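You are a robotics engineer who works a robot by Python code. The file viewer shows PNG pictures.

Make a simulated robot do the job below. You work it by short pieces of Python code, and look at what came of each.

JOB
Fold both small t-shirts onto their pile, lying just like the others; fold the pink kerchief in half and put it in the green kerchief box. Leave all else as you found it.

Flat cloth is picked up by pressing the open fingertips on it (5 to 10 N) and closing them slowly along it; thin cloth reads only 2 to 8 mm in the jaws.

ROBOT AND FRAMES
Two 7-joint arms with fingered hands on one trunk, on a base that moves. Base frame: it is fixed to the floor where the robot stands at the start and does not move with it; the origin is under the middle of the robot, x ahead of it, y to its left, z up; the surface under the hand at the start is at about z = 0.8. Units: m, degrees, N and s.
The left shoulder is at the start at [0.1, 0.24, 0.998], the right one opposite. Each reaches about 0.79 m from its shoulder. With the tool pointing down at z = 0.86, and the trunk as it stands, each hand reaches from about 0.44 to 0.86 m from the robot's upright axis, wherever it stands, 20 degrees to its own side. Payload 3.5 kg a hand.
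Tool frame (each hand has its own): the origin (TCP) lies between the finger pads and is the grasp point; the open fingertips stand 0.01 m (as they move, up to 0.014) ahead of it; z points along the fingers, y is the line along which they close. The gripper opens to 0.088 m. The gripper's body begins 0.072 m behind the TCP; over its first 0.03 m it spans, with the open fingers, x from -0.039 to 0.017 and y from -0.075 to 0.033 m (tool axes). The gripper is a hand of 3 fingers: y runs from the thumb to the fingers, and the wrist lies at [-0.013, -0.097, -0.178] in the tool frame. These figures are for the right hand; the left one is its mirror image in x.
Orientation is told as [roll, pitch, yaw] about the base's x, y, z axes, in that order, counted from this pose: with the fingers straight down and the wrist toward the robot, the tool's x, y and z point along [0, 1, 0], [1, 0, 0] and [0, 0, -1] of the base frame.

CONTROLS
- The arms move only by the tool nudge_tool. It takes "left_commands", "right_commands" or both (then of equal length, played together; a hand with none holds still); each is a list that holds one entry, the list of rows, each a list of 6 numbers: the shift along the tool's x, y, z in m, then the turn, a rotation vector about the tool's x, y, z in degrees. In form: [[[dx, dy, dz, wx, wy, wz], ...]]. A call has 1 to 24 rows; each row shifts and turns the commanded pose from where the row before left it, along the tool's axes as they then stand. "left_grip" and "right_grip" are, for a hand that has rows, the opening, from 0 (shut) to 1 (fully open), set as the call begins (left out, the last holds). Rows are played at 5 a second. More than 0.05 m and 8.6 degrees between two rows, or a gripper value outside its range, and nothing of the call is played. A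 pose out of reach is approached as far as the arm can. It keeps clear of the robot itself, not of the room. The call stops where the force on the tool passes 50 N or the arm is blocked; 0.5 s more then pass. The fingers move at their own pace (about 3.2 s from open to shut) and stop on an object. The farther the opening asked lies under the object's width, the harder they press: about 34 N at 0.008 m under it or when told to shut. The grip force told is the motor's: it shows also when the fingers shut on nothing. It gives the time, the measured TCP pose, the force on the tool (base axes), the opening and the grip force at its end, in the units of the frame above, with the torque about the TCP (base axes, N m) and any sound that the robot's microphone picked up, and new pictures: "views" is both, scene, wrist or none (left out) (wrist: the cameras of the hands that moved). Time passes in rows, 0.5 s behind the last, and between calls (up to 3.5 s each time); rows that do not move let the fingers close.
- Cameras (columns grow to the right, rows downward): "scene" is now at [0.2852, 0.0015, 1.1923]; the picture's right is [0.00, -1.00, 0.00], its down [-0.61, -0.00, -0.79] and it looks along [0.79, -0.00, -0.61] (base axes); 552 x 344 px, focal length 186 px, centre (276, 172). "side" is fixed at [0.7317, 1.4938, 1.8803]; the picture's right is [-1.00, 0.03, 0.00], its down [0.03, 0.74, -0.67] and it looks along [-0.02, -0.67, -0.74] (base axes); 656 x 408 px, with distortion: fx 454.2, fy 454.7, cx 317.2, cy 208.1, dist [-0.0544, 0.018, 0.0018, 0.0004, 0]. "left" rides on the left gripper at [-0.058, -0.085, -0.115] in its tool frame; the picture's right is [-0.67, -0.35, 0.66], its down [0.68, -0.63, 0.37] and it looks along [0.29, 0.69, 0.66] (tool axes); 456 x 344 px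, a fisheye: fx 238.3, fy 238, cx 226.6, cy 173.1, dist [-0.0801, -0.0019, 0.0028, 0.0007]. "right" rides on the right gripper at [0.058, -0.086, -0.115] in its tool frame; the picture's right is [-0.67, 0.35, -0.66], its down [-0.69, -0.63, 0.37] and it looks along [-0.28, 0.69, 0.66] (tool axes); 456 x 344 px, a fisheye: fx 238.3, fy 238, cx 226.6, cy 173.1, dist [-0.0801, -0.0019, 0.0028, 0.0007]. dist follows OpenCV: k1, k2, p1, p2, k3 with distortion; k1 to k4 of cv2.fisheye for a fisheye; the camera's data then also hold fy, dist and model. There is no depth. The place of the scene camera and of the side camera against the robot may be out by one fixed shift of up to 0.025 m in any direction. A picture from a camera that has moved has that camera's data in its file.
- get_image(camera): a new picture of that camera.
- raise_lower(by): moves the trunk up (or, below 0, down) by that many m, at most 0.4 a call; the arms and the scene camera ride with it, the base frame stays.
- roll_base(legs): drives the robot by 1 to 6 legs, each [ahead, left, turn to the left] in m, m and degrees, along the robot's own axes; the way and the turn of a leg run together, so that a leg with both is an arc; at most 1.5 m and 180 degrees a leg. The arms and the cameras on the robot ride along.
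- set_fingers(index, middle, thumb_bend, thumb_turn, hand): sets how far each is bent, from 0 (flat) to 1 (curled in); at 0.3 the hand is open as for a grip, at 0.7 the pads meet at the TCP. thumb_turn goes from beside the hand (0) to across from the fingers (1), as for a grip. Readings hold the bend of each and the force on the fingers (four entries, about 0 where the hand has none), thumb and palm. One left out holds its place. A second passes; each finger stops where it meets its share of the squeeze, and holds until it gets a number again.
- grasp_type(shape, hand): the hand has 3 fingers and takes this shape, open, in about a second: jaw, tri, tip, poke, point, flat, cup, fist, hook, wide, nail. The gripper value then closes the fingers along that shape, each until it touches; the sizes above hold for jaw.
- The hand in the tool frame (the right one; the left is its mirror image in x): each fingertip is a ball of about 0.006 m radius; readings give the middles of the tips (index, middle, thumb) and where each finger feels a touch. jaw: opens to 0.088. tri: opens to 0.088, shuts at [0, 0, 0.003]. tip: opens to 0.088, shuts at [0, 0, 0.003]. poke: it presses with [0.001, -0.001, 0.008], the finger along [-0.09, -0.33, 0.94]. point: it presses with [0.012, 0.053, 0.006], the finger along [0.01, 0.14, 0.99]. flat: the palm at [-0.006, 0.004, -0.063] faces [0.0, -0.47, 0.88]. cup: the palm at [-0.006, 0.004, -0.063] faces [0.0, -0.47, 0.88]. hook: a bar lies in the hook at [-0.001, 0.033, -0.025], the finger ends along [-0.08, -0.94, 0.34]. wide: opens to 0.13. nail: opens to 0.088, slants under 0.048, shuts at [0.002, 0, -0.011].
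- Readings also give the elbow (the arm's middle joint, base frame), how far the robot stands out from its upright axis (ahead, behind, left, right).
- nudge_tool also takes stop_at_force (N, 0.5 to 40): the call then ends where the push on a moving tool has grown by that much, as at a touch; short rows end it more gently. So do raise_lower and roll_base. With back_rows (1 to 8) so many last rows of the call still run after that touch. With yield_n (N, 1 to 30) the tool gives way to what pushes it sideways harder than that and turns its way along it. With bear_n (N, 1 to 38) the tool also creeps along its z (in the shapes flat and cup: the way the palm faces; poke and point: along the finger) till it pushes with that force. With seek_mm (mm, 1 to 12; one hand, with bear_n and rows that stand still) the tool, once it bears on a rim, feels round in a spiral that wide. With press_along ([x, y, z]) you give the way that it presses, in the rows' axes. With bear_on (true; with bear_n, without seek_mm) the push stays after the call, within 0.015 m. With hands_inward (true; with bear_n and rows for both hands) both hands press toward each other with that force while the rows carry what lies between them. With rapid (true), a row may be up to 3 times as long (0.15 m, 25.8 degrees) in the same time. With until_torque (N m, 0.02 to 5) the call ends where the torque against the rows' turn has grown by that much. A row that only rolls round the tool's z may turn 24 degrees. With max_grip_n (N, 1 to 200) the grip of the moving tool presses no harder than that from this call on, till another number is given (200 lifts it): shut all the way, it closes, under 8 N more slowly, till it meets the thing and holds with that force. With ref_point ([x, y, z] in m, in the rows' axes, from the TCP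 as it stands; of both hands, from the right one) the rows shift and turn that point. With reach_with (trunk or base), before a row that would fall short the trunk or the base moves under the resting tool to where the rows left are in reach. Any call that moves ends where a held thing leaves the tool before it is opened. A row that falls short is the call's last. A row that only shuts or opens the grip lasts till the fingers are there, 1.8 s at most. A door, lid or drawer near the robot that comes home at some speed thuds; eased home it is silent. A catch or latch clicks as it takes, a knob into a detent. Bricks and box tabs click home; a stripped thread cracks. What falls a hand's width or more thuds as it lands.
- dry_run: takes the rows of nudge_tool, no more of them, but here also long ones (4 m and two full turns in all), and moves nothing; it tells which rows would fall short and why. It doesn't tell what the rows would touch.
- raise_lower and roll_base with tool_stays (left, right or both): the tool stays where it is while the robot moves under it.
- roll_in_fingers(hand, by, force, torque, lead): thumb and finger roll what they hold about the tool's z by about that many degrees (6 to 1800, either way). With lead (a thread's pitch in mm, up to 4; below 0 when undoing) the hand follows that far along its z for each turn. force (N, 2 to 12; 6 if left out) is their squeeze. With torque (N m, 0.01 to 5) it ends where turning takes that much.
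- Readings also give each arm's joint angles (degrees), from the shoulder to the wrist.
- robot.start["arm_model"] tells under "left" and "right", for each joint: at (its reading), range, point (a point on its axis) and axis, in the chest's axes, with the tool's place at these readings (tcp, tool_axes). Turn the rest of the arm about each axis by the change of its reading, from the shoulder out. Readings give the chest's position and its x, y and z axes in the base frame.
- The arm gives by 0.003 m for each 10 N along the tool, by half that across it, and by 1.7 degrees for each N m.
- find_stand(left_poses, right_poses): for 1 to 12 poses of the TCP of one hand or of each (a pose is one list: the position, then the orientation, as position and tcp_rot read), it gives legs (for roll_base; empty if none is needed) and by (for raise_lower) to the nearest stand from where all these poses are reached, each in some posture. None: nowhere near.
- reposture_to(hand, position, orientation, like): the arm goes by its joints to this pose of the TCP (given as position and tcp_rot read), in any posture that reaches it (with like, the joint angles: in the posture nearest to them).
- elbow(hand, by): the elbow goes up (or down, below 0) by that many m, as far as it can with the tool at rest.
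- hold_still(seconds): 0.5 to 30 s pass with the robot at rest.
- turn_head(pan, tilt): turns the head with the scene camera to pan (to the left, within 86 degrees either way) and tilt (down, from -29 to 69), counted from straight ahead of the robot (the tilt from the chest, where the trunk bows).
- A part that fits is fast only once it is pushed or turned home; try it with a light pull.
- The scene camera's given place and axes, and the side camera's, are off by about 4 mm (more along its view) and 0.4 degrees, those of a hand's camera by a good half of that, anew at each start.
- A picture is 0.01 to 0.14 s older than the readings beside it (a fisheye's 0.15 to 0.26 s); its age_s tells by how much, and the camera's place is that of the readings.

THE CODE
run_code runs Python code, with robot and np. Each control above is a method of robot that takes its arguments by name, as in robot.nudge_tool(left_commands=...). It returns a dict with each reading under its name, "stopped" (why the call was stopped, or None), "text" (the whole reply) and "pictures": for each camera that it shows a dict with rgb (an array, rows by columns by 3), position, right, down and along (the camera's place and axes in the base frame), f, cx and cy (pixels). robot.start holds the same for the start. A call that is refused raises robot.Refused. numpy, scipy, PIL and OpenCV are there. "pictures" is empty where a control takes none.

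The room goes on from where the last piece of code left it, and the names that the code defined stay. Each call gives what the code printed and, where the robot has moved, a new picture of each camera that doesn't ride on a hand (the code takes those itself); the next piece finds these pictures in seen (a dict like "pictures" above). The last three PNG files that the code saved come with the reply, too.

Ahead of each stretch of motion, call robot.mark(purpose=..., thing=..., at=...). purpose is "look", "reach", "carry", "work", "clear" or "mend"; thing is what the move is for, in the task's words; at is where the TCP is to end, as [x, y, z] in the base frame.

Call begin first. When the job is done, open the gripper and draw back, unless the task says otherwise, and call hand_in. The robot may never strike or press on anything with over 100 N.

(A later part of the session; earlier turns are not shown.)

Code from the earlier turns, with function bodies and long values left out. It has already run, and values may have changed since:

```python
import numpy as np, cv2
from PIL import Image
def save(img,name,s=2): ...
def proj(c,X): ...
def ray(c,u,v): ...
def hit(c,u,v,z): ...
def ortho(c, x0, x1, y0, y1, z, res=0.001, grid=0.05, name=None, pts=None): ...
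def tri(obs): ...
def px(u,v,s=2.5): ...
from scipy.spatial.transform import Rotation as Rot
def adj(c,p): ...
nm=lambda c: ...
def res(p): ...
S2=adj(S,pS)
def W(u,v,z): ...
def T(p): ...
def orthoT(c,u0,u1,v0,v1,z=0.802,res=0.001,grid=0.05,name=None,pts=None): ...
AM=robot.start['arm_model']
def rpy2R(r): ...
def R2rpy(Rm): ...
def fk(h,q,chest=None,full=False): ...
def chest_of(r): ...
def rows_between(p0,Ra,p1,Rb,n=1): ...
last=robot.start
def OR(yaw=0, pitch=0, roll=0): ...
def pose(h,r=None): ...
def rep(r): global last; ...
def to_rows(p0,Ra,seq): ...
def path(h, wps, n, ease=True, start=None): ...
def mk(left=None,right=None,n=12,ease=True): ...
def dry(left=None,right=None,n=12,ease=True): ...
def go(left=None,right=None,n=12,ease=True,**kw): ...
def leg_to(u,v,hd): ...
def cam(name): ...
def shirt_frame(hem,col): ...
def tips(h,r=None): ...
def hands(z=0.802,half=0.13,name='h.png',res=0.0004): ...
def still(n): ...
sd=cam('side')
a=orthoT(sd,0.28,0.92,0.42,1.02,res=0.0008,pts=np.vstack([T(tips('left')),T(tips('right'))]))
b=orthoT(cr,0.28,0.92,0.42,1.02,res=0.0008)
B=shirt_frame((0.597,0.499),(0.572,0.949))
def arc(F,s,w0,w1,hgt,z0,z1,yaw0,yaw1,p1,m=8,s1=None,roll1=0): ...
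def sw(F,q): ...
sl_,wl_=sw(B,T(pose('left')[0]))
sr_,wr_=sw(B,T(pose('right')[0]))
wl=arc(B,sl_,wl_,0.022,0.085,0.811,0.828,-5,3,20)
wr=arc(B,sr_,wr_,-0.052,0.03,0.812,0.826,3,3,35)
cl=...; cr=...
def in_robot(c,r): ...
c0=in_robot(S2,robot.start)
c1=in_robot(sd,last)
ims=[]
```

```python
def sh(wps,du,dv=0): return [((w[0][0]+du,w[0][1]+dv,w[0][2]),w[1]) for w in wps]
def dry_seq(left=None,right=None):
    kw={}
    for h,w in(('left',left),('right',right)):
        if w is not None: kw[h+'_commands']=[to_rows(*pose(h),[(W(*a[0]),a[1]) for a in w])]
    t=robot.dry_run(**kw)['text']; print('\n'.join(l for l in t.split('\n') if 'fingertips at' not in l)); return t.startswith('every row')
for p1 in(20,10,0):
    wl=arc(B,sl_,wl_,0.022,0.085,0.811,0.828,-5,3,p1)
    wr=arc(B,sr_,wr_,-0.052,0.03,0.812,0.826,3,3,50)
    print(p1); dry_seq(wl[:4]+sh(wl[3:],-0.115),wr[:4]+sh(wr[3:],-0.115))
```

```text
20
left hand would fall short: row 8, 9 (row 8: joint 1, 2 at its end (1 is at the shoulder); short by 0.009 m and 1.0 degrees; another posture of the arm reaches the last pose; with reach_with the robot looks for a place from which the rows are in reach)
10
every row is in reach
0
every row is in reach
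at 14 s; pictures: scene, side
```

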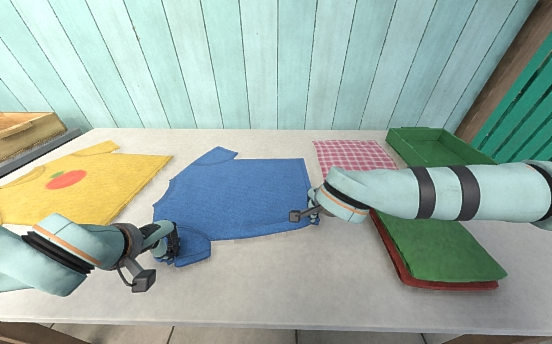

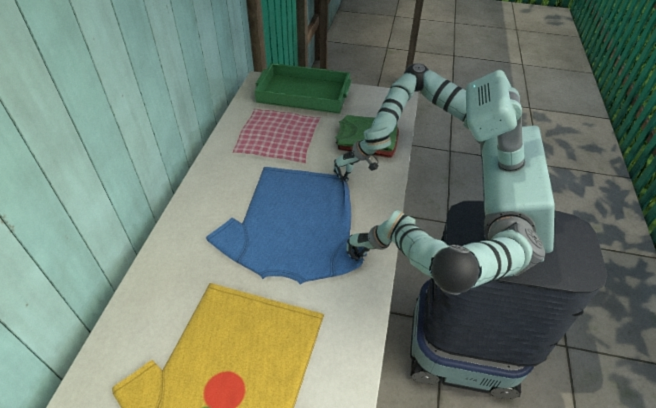

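```python
wl=arc(B,sl_,wl_,0.022,0.085,0.811,0.828,-5,3,10)
wr=arc(B,sr_,wr_,-0.052,0.03,0.812,0.826,3,3,50)
robot.mark(purpose='work',thing='blue t-shirt, fold the near side in',at=[float(x) for x in W(*wl[-1][0])])
r=go(wl[:4],wr[:4],8)
cl,cr=hands()
sd=cam('side'); save(sd['rgb'][120:320,180:440],'o.png',5)
```

```text
t 16.2 stopped: None
  left uvz [0.4882 0.8276 0.9043] rpy [ 0.2  4.7 -1.2] F [-1.2, -1.5, -1.0] w 0.0 gf 33.9 ff [0.0, 0.0, 0.0, 0.1, 0.1, 0.0] q [-37.7, 146.1, 61.6, 99.6, 109.9, -62.0, 73.7] elb [0.19 1.02 1.16]
  right uvz [0.5118 0.5155 0.8457] rpy [ 0.3 24.7  2.7] F [-0.7, -1.0, 2.3] w 0.0 gf 34.1 ff [0.0, 0.1, 0.0, 0.0, 0.1, 0.0] q [114.5, 51.8, -86.7, 83.1, -113.5, 91.1, -152.4] elb [0.31 0.28 1.08]
  base uv [-0.1046  0.6162] head 1.0 chest [-0.031  0.617  1.005] [-0.097, 0.358]
  > left joints allow a turn about the tool's z of: [60.0, -10.0]
  > right joints allow a turn about the tool's z of: [90.0, -20.0]
at 16 s; pictures: scene, side, h.png, o.png
```

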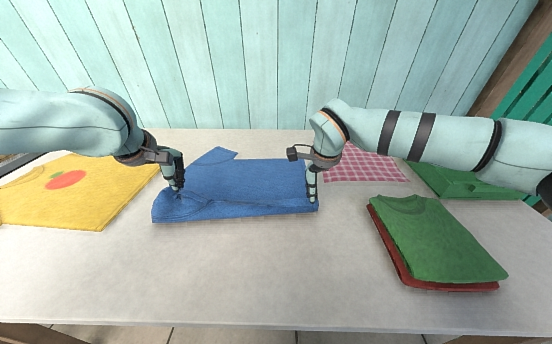

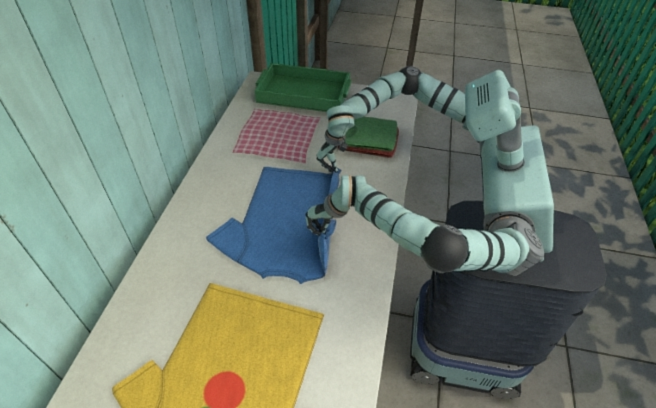

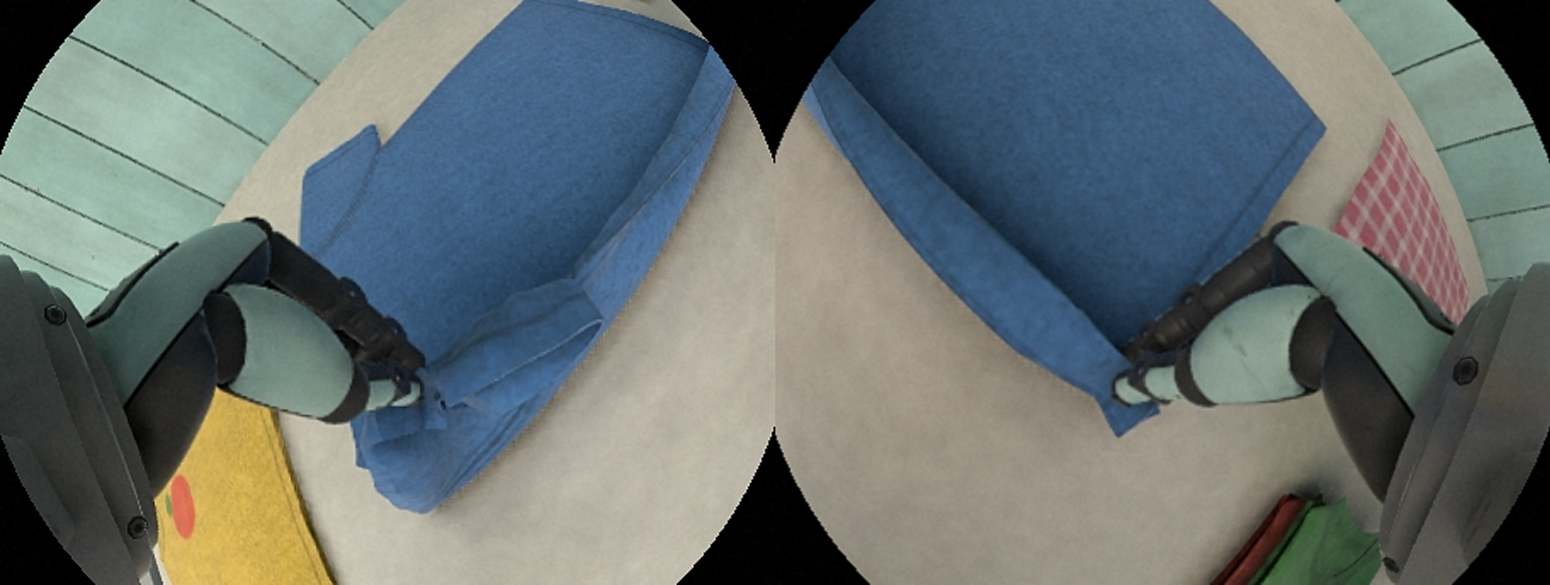

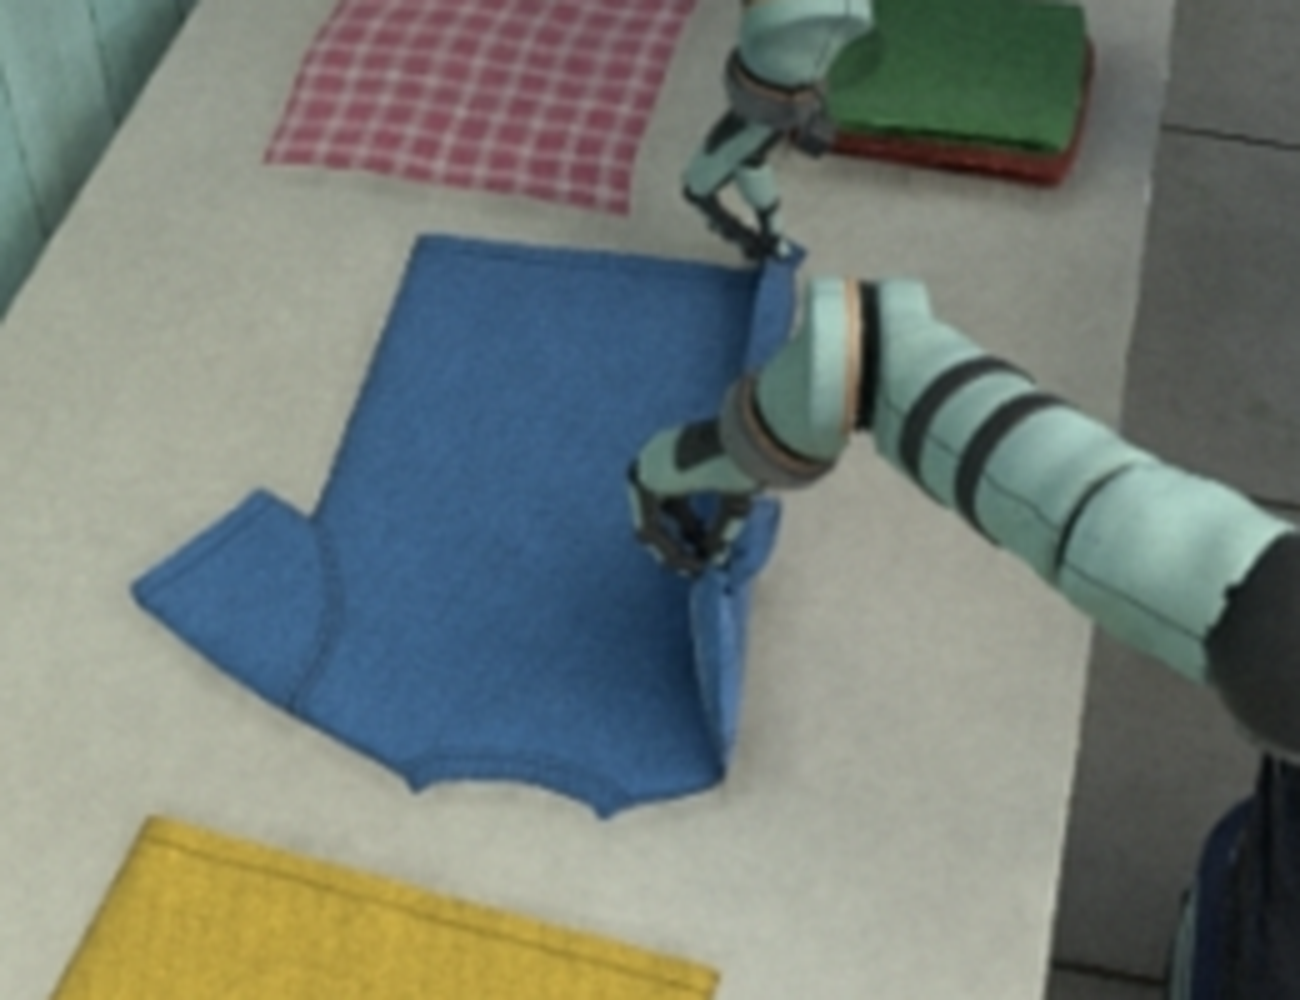

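```python
r=rep(robot.roll_base(legs=[leg_to(0.01,0.617,1.0)],tool_stays='both'))
if dry(wl[4:],wr[4:],8):
    r=go(wl[4:],wr[4:],8)
cl,cr=hands()
sd=cam('side'); save(sd['rgb'][120:320,180:440],'s.png',5)
```

```text
t 19.3 stopped: None
  left uvz [0.488  0.828  0.9043] rpy [ 0.2  5.1 -1.2] F [-1.9, -1.9, -1.9] w 0.0 gf 33.7 ff [0.0, 0.0, 0.0, 0.1, 0.1, 0.0] q [-25.6, 132.8, 58.4, 127.3, 106.4, -70.6, 91.8] elb [0.24 1.07 1.16]
  right uvz [0.5112 0.516  0.8465] rpy [ 0.2 25.   2.7] F [-1.1, -1.1, 2.1] w 0.0 gf 33.9 ff [0.0, 0.0, 0.0, 0.0, 0.0, 0.0] q [115.1, 62.8, -84.8, 113.9, -117.1, 93.0, -132.7] elb [0.4  0.23 1.09]
  base uv [0.0104 0.618 ] head 1.1 chest [0.084 0.618 1.004] [-0.096, 0.358]
every row is in reach
t 21.5 stopped: None
  left uvz [0.5995 0.835  0.828 ] rpy [-0.3  9.8  2.8] F [-1.9, -1.6, 0.8] w 0.0 gf 34.0 ff [0.0, 0.0, 0.0, 0.0, 0.0, 0.1] q [-65.7, 145.9, 85.5, 97.9, 99.3, -72.3, 81.9] elb [0.33 1.04 1.08]
  right uvz [0.5439 0.5185 0.8261] rpy [ 0.1 49.9  3.2] F [-2.5, 1.3, 1.3] w 0.0 gf 33.5 ff [0.0, 0.1, 0.1, 0.0, 0.1, 0.0] q [113.4, 49.3, -90.2, 81.5, -100.4, 105.9, -162.5] elb [0.43 0.29 1.06]
  base uv [0.0103 0.618 ] head 1.1 chest [0.084 0.618 1.004] [-0.096, 0.358]
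  > left joints allow a turn about the tool's z of: [50.0, 0.0]
  > right joints allow a turn about the tool's z of: [80.0, -10.0]
at 22 s; pictures: scene, side, h.png, o.png, s.png
```

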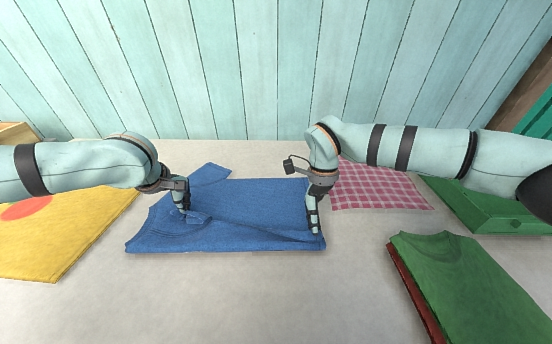

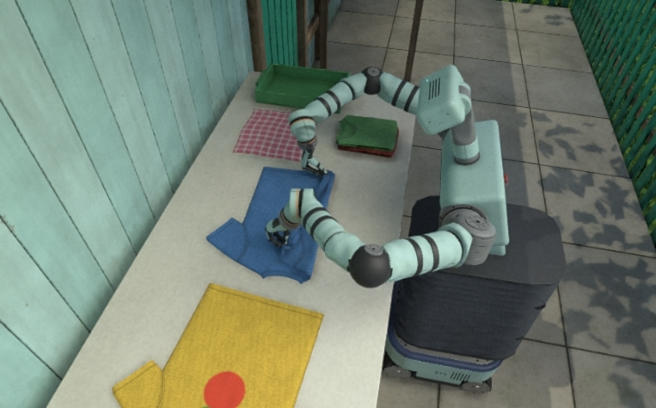

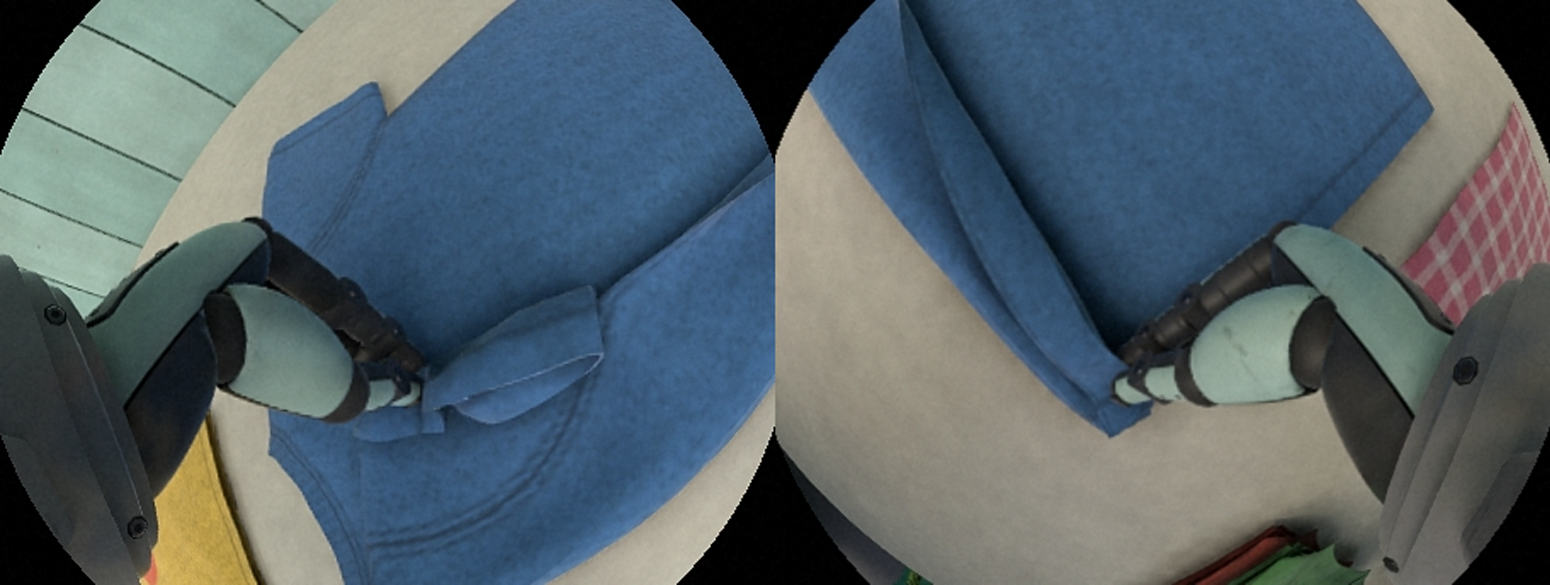

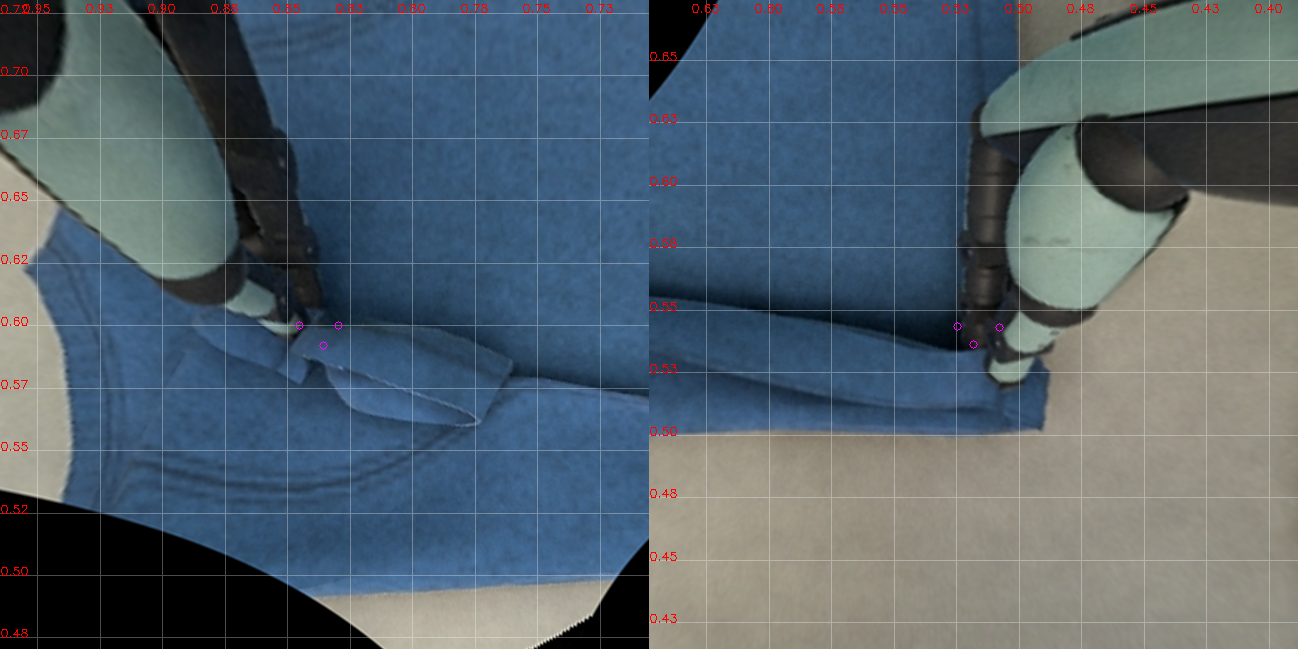

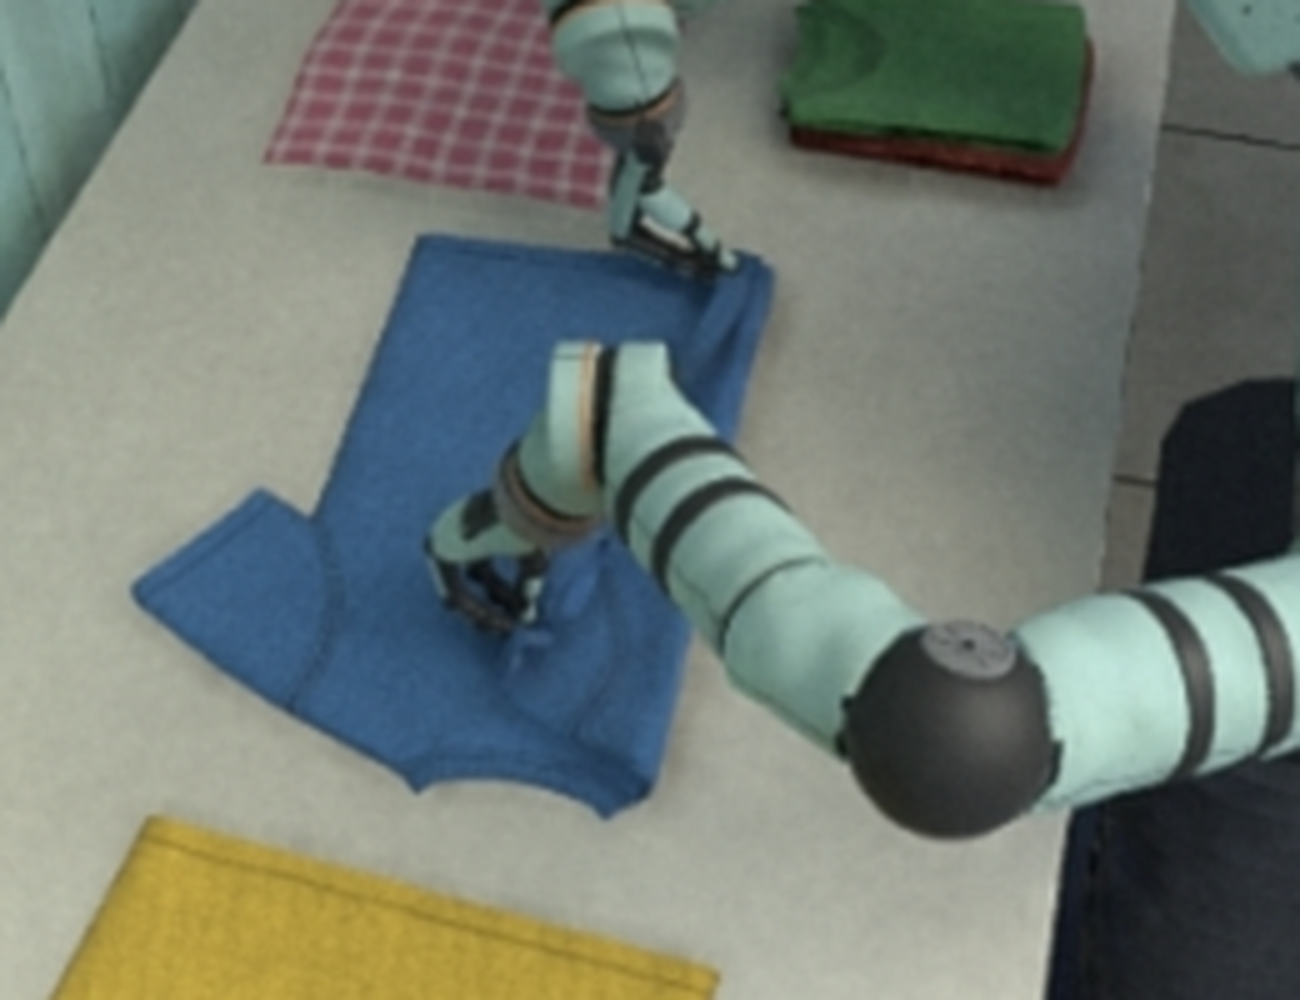

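```python
robot.mark(purpose='clear',thing='blue t-shirt',at=[float(x) for x in W(0.64,0.837,0.85)])
wl=[((0.602,0.835,0.829),OR(3,7),1),((0.615,0.836,0.832),OR(3,2),2)]
wr=[((0.551,0.519,0.829),OR(3,48),1),((0.566,0.52,0.834),OR(3,42),2)]
if dry(wl,wr,6): r=go(wl,wr,6,left_grip=0.3,right_grip=0.3)
cl,cr=hands()
```

```text
every row is in reach
t 23.3 stopped: None
  left uvz [0.6162 0.8344 0.8312] rpy [0.2 2.4 3.3] F [-2.7, -2.0, -0.8] w 0.0274 gf 0.1 ff [0.0, 0.1, 0.0, 0.1, 0.0, 0.0] q [-60.1, 146.1, 77.4, 100.1, 89.8, -64.9, 87.3] elb [0.33 1.04 1.1 ]
  right uvz [0.5664 0.5191 0.8333] rpy [-0.1 42.1  3. ] F [-1.8, 0.2, -0.1] w 0.027 gf 0.0 ff [0.0, 0.1, 0.0, 0.0, 0.0, 0.1] q [114.4, 50.4, -89.2, 82.8, -103.9, 101.4, -159.0] elb [0.43 0.29 1.07]
  base uv [0.0103 0.618 ] head 1.1 chest [0.085 0.618 1.004] [-0.096, 0.358]
  > left joints allow a turn about the tool's z of: [60.0, 0.0]
  > right joints allow a turn about the tool's z of: [90.0, -10.0]
at 23 s; pictures: scene, side, h.png, o.png
```

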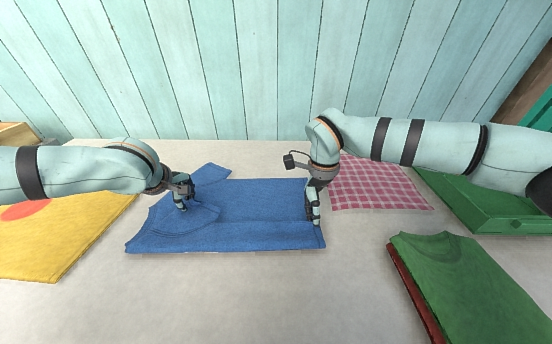

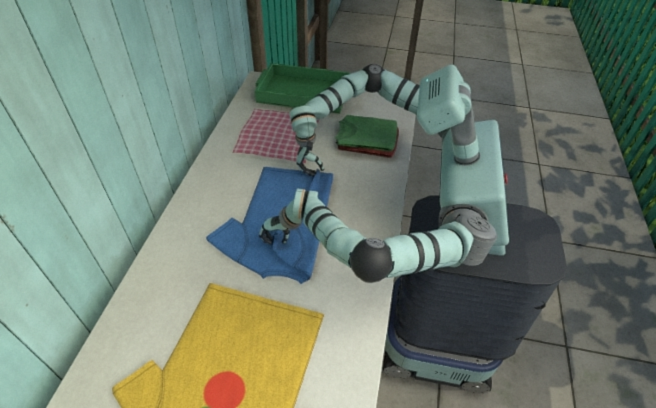

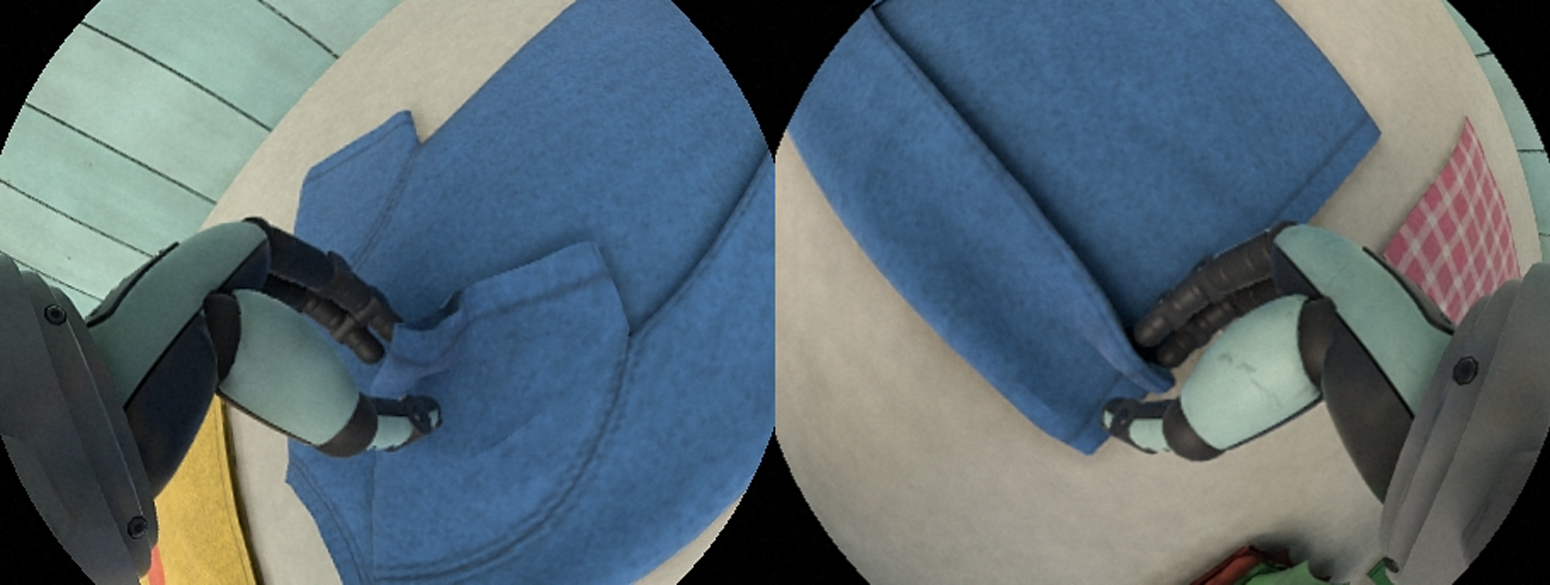

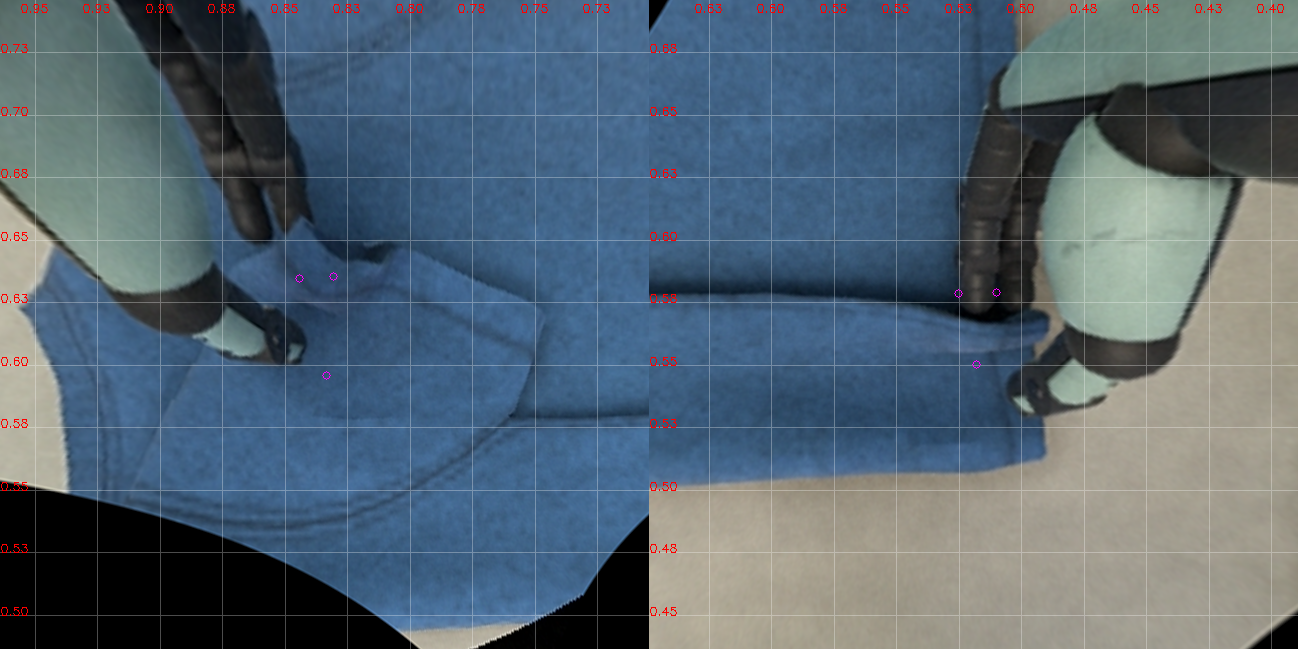

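```python
def _rv(a,th):
    K=np.array([[0,-a[2],a[1]],[a[2],0,-a[0]],[-a[1],a[0],0]]); return np.eye(3)+np.sin(th)*K+(1-np.cos(th))*K@K
MD={h:(np.array(AM[h]['axis'])/np.linalg.norm(AM[h]['axis'],axis=1)[:,None],np.array(AM[h]['point']),np.array(AM[h]['at']),np.array(AM[h]['tcp']),Rot.from_matrix(np.array(AM[h]['tool_axes']).T).as_matrix(),np.array(AM[h]['range'])) for h in('left','right')}
def fkj(h,q,ch):
    ax,pt,at,tcp,ta,_=MD[h]; t,Rm=ch; A=[];Pp=[]
    for i in range(7):
        Pp.append(Rm@pt[i]+t); A.append(Rm@ax[i]); Ri=_rv(ax[i],np.radians(q[i]-at[i])); t=Rm@(pt[i]-Ri@pt[i])+t; Rm=Rm@Ri
    p_=Rm@tcp+t; A=np.array(A); Pp=np.array(Pp)
    return p_,Rm@ta,np.vstack([np.cross(A,p_-Pp).T,0.3*A.T]),Pp
def ik(h,p_,R_,q,ch,it=60,k0=0.0):
    q=np.array(q,float); rg=MD[h][5]
    for i in range(it):
        a,b,J,Pp=fkj(h,q,ch); e=np.r_[p_-a,0.3*cv2.Rodrigues(R_@b.T)[0].ravel()]
        if np.linalg.norm(e)<3e-4 and (k0==0 or i>8): break
        e=e*min(1,0.1/np.linalg.norm(e)); w=np.ones(7)
        for _ in range(2):
            Jw=J*w; Ji=Jw.T@np.linalg.inv(Jw@Jw.T+1e-4*np.eye(6)); dq=np.degrees(Ji@e)
            if k0 and i<8:
                x=(q-rg.mean(1))/(rg[:,1]-rg[:,0])*2; dq+=w*((np.eye(7)-Ji@Jw)@(-k0*x**5))
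            bad=((q+dq<rg[:,0]+1)&(dq<0))|((q+dq>rg[:,1]-1)&(dq>0))
            if not bad.any(): break
            w[bad]=0
        q=np.clip(q+dq,rg[:,0]+1,rg[:,1]-1)
    a,b,J,Pp=fkj(h,q,ch); return q,np.linalg.norm(np.r_[p_-a,0.3*cv2.Rodrigues(R_@b.T)[0].ravel()]),Pp
CH0=(np.array([0.0717,0.0,1.005]),Rot.from_euler('y',19.4,degrees=True).as_matrix())
def chest_at(u,v,hd,dz=0):
    Rm=Rot.from_euler('z',hd-15,degrees=True).as_matrix(); return (W(u,v,dz)+Rm@(CH0[0]+[0.003,0,-0.002]),Rm@CH0[1])
rng=np.random.default_rng(0)
def sols(h,uvz,R_,ch,N=80):
    out=[]; rg=MD[h][5]
    for _ in range(N):
        q,e,Pp=ik(h,W(*uvz),R_,rng.uniform(rg[:,0],rg[:,1]),ch,80)
        if e<1e-3 and all(np.abs(q-o[0]).max()>30 for o in out): out.append((q,T(Pp[3])))
    return sorted(out,key=lambda o:(o[0][5]>0,o[0][2]>0,o[1][2]))
ch=chest_at(0.01,0.618,1)
for nm_,uvz,R_ in[('far sleeve',(0.80,0.845,0.81),OR(0)),('fold end',(0.53,0.82,0.83),OR(0,-20)),('half start',(0.66,0.53,0.81),OR(-75)),('half end',(0.64,0.93,0.83),OR(-75))]:
    print(nm_)
    for q,e in sols('left',uvz,R_,ch): print('  ',q.round(0),e.round(2))
```

```text
far sleeve
   [ 88.  34. -30.  46.  64. -81.  42.] [0.43 0.92 0.94]
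   [ 97.  42. -64.  46.  85. -68.  46.] [0.43 0.94 0.98]
   [ 114.   43. -109.   46.  115.  -48.   42.] [0.43 0.93 1.05]
   [ 124.   36. -143.   46.  150.  -35.   27.] [0.43 0.89 1.08]
   [ 85.  19.   7.  45.  35. -89.  30.] [0.43 0.87 0.91]
   [ 92.   5.  48.  46.  -1. -86.  11.] [0.43 0.81 0.92]
   [121.   5. 133.  46. -80. -52. -18.] [0.43 0.77 1.04]
   [  97.   42.  -64.   46. -132.   68. -171.] [0.43 0.94 0.99]
   [ 115.   43. -114.   46.  -85.   46. -163.] [0.43 0.92 1.05]
   [ 124.   36. -143.   46.  -47.   35. -171.] [0.43 0.89 1.08]
   [ 87.  13.  23.  46. 149.  89. 151.] [0.43 0.85 0.91]
   [ 97.   1.  64.  46. 118.  81. 137.] [0.43 0.79 0.94]
fold end
   [  47.   57.  -25.  141.   57. -111.   97.] [0.28 1.08 0.85]
   [ 80.  80. -66. 143.  53. -93. 119.] [0.3  1.11 1.01]
   [ 114.   82. -105.  143.   47.  -84.  132.] [0.32 1.09 1.09]
   [ 143.   70. -141.  142.   39.  -75.  150.] [0.33 1.03 1.17]
   [  38.   -2.    5.  140.   37. -124.   42.] [0.24 0.83 0.71]
   [-35. 145.  43. 135.  45. -69. 142.] [0.3  1.03 1.15]
   [ 39.  31.  -9. 141. 147. 123. 171.] [0.26 0.99 0.75]
   [  42.   46.  -17.  141.  157.  117. -170.] [0.27 1.04 0.8 ]
   [ 38.  -1.   5. 141. 130. 125. 136.] [0.24 0.83 0.71]
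half start
   [ 96.  15. -45.  51. 102. -82.  -6.] [0.43 0.82 0.94]
   [ 117.   23. -100.   51.  150.  -52.  -25.] [0.44 0.82 1.04]
   [ 130.   16. -133.   51. -163.  -46.  -50.] [0.42 0.78 1.09]
   [  90.  -13.   21.   50.   51. -111.  -15.] [0.39 0.72 0.9 ]
   [133. -18. 144.  51. -53. -82. -64.] [0.37 0.65 1.05]
   [  94.   14.  -40.   51. -131.   85.  125.] [0.43 0.81 0.94]
   [109.  23. -80.  51. -84.  62. 132.] [0.44 0.83 1.01]
   [ 119.   22. -104.   51.  -52.   51.  126.] [0.44 0.81 1.05]
   [ 130.   17. -131.   51.   -9.   46.  108.] [0.42 0.78 1.09]
   [ 95. -20.  43.  51. 139. 113.  83.] [0.38 0.69 0.91]
   [133. -18. 143.  51.  81.  82.  69.] [0.37 0.65 1.05]
half end
   [  68.   50.   -7.   68.  125. -124.  -15.] [0.36 1.03 0.9 ]
   [ 81.  69. -49.  68. 143. -92. -34.] [0.35 1.08 0.98]
   [ 98.  74. -82.  69. 158. -78. -47.] [0.35 1.07 1.04]
   [ 131.   64. -145.   68. -159.  -67.  -78.] [0.37 1.02 1.13]
   [  71.   31.   22.   68.  124. -163.    7.] [0.39 0.96 0.86]
   [ 108.    8.   99.   69.   17. -158.  -52.] [0.44 0.81 0.99]
   [ 117.   11.  115.   69.  -17. -137.  -75.] [0.44 0.81 1.03]
   [ 79.  67. -44.  68. -96.  95.  91.] [0.35 1.07 0.97]
   [ 99.  74. -84.  69. -66.  78.  88.] [0.35 1.07 1.04]
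   [ 128.   67. -138.   68.  -22.   67.   69.] [0.36 1.03 1.12]
   [ 70.  32.  20.  68. 163. 159.  44.] [0.39 0.96 0.86]
   [107.   7.  97.  69.  57. 163. -13.] [0.44 0.81 0.98]
   [130.  22. 144.  68.  50. 107.  17.] [0.43 0.85 1.11]
at 23 s; pictures: none, as the robot has not moved
```

```python
wl=[((0.64,0.836,0.842),OR(3,-8)),((0.655,0.84,0.90),OR(5,-12))]
wr=[((0.60,0.521,0.845),OR(3,34)),((0.67,0.526,0.865),OR(3,16)),((0.737,0.531,0.835),OR(3,0))]
if dry(wl,wr,10):
    robot.mark(purpose='reach',thing='blue t-shirt, far sleeve and hem corner',at=[float(x) for x in W(0.805,0.844,0.81)])
    r=go(wl,wr,10,left_grip=0.38,right_grip=0.36)
    def rp(h,uvz,R_,like):
        return rep(robot.reposture_to(hand=h,position=[float(x) for x in W(*uvz)],orientation=[float(x) for x in R2rpy(R_)],like=like))
    r=rp('left',(0.79,0.844,0.885),OR(10),[100,44,-70,50,90,-66,48])
cl,cr=hands()
sd=cam('side'); orthoT(sd,0.4,0.92,0.42,1.02,res=0.0007,name='s.png');
```

```text
every row is in reach
t 25.9 stopped: None
  left uvz [0.6548 0.84   0.901 ] rpy [  0.  -11.9   4.7] F [-3.1, 1.4, 2.2] w 0.0334 gf 0.0 ff [0.0, 0.1, 0.1, 0.0, 0.0, 0.0] q [-50.0, 144.9, 72.1, 100.6, 79.5, -61.5, 94.3] elb [0.31 1.03 1.12]
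  right uvz [0.7378 0.5316 0.8349] rpy [0.  0.  3.1] F [-0.9, -0.3, 0.5] w 0.0319 gf 0.1 ff [0.1, 0.1, 0.1, 0.0, 0.0, 0.0] q [111.4, 45.4, -87.2, 73.3, -129.3, 69.8, -140.1] elb [0.44 0.31 1.05]
  base uv [0.0103 0.618 ] head 1.1 chest [0.085 0.618 1.004] [-0.096, 0.358]
  > left joints allow a turn about the tool's z of: [70.0, -10.0]
  > right joints allow a turn about the tool's z of: [70.0, -20.0]
t 30.5 stopped: None
  left uvz [0.7903 0.8443 0.885 ] rpy [ 0.  -0.1 10. ] F [-1.8, -2.1, 0.4] w 0.0334 gf 0.1 ff [0.0, 0.0, 0.0, 0.0, 0.0, 0.1] q [105.8, 47.1, -68.7, 53.8, 89.0, -80.3, 65.4] elb [0.42 0.95 1.03]
  right uvz [0.7374 0.5307 0.8349] rpy [0.  0.  3.1] F [0.3, 0.7, 0.0] w 0.0319 gf 0.0 ff [0.0, 0.1, 0.0, 0.0, 0.1, 0.0] q [111.5, 45.7, -87.2, 73.7, -129.4, 69.9, -139.9] elb [0.44 0.31 1.05]
  base uv [0.0103 0.618 ] head 1.1 chest [0.086 0.618 1.004] [-0.096, 0.358]
at 30 s; pictures: scene, side, h.png, o.png, s.png
```

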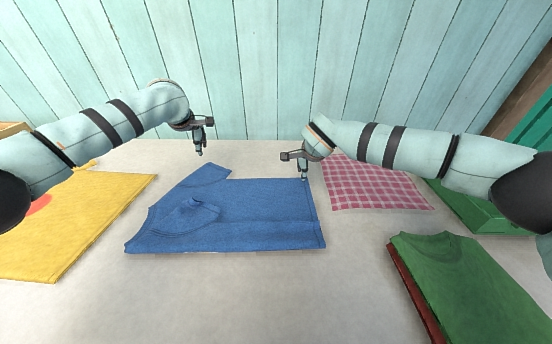

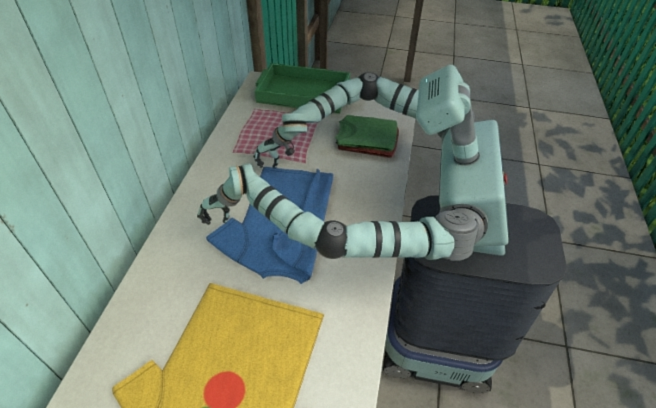

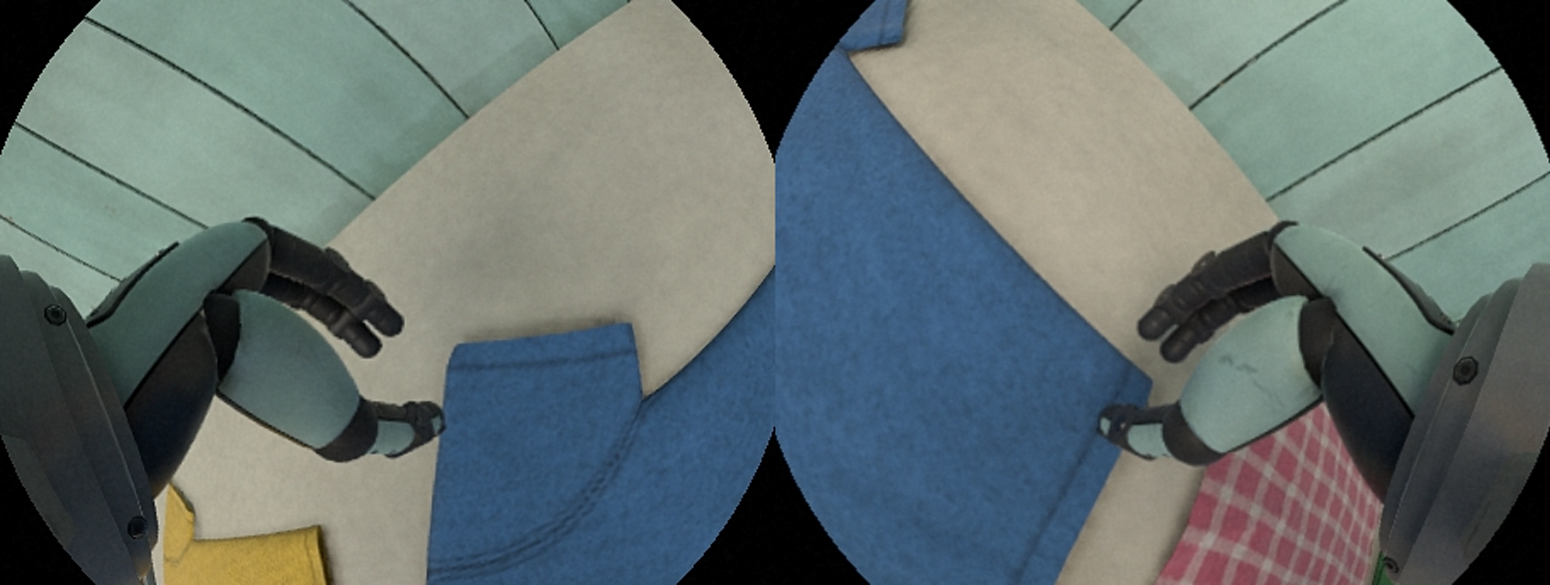

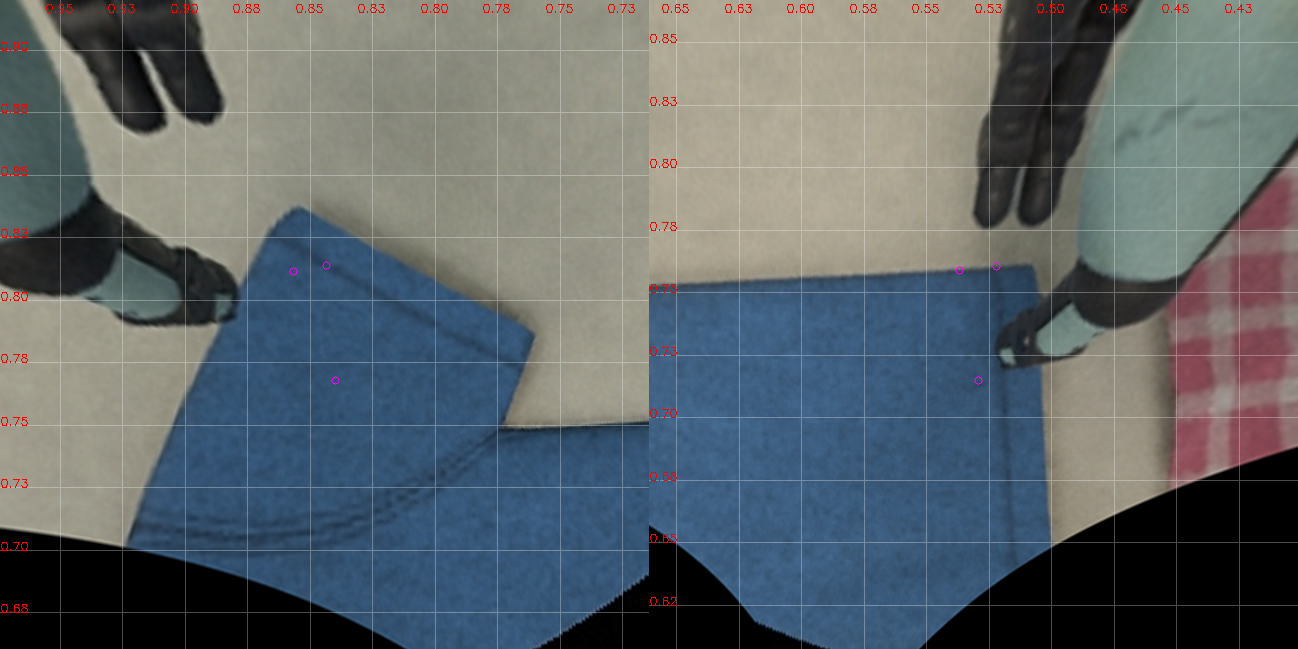

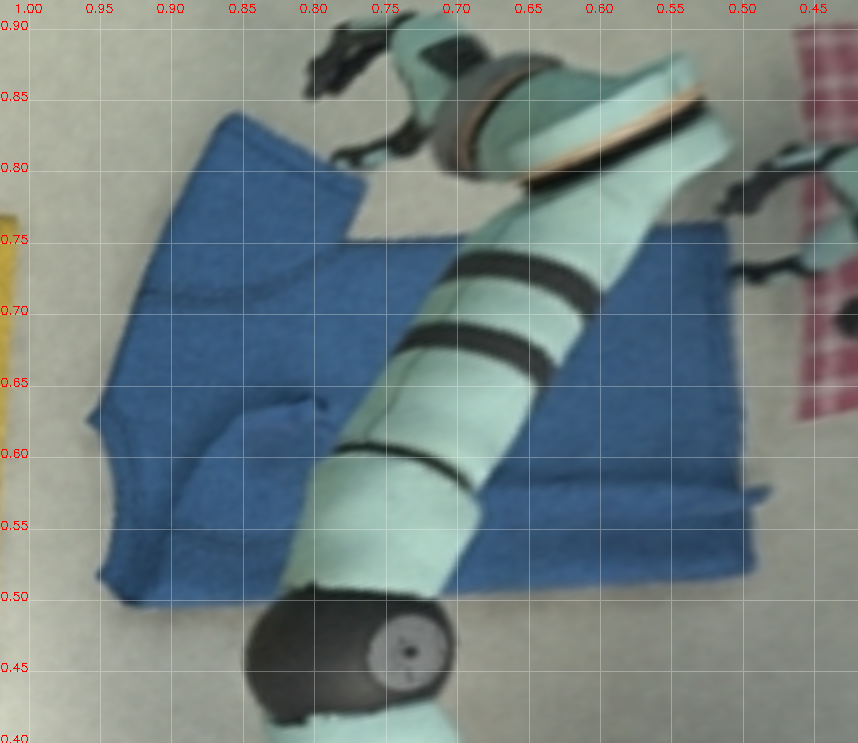

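```python
sc=cam('scene')
save(sc['rgb'][150:270,110:340],'s.png',6.5)
save(sd['rgb'][150:300,190:370],'o.png',6.5)
```

```text
at 30 s; pictures: s.png, o.png
```

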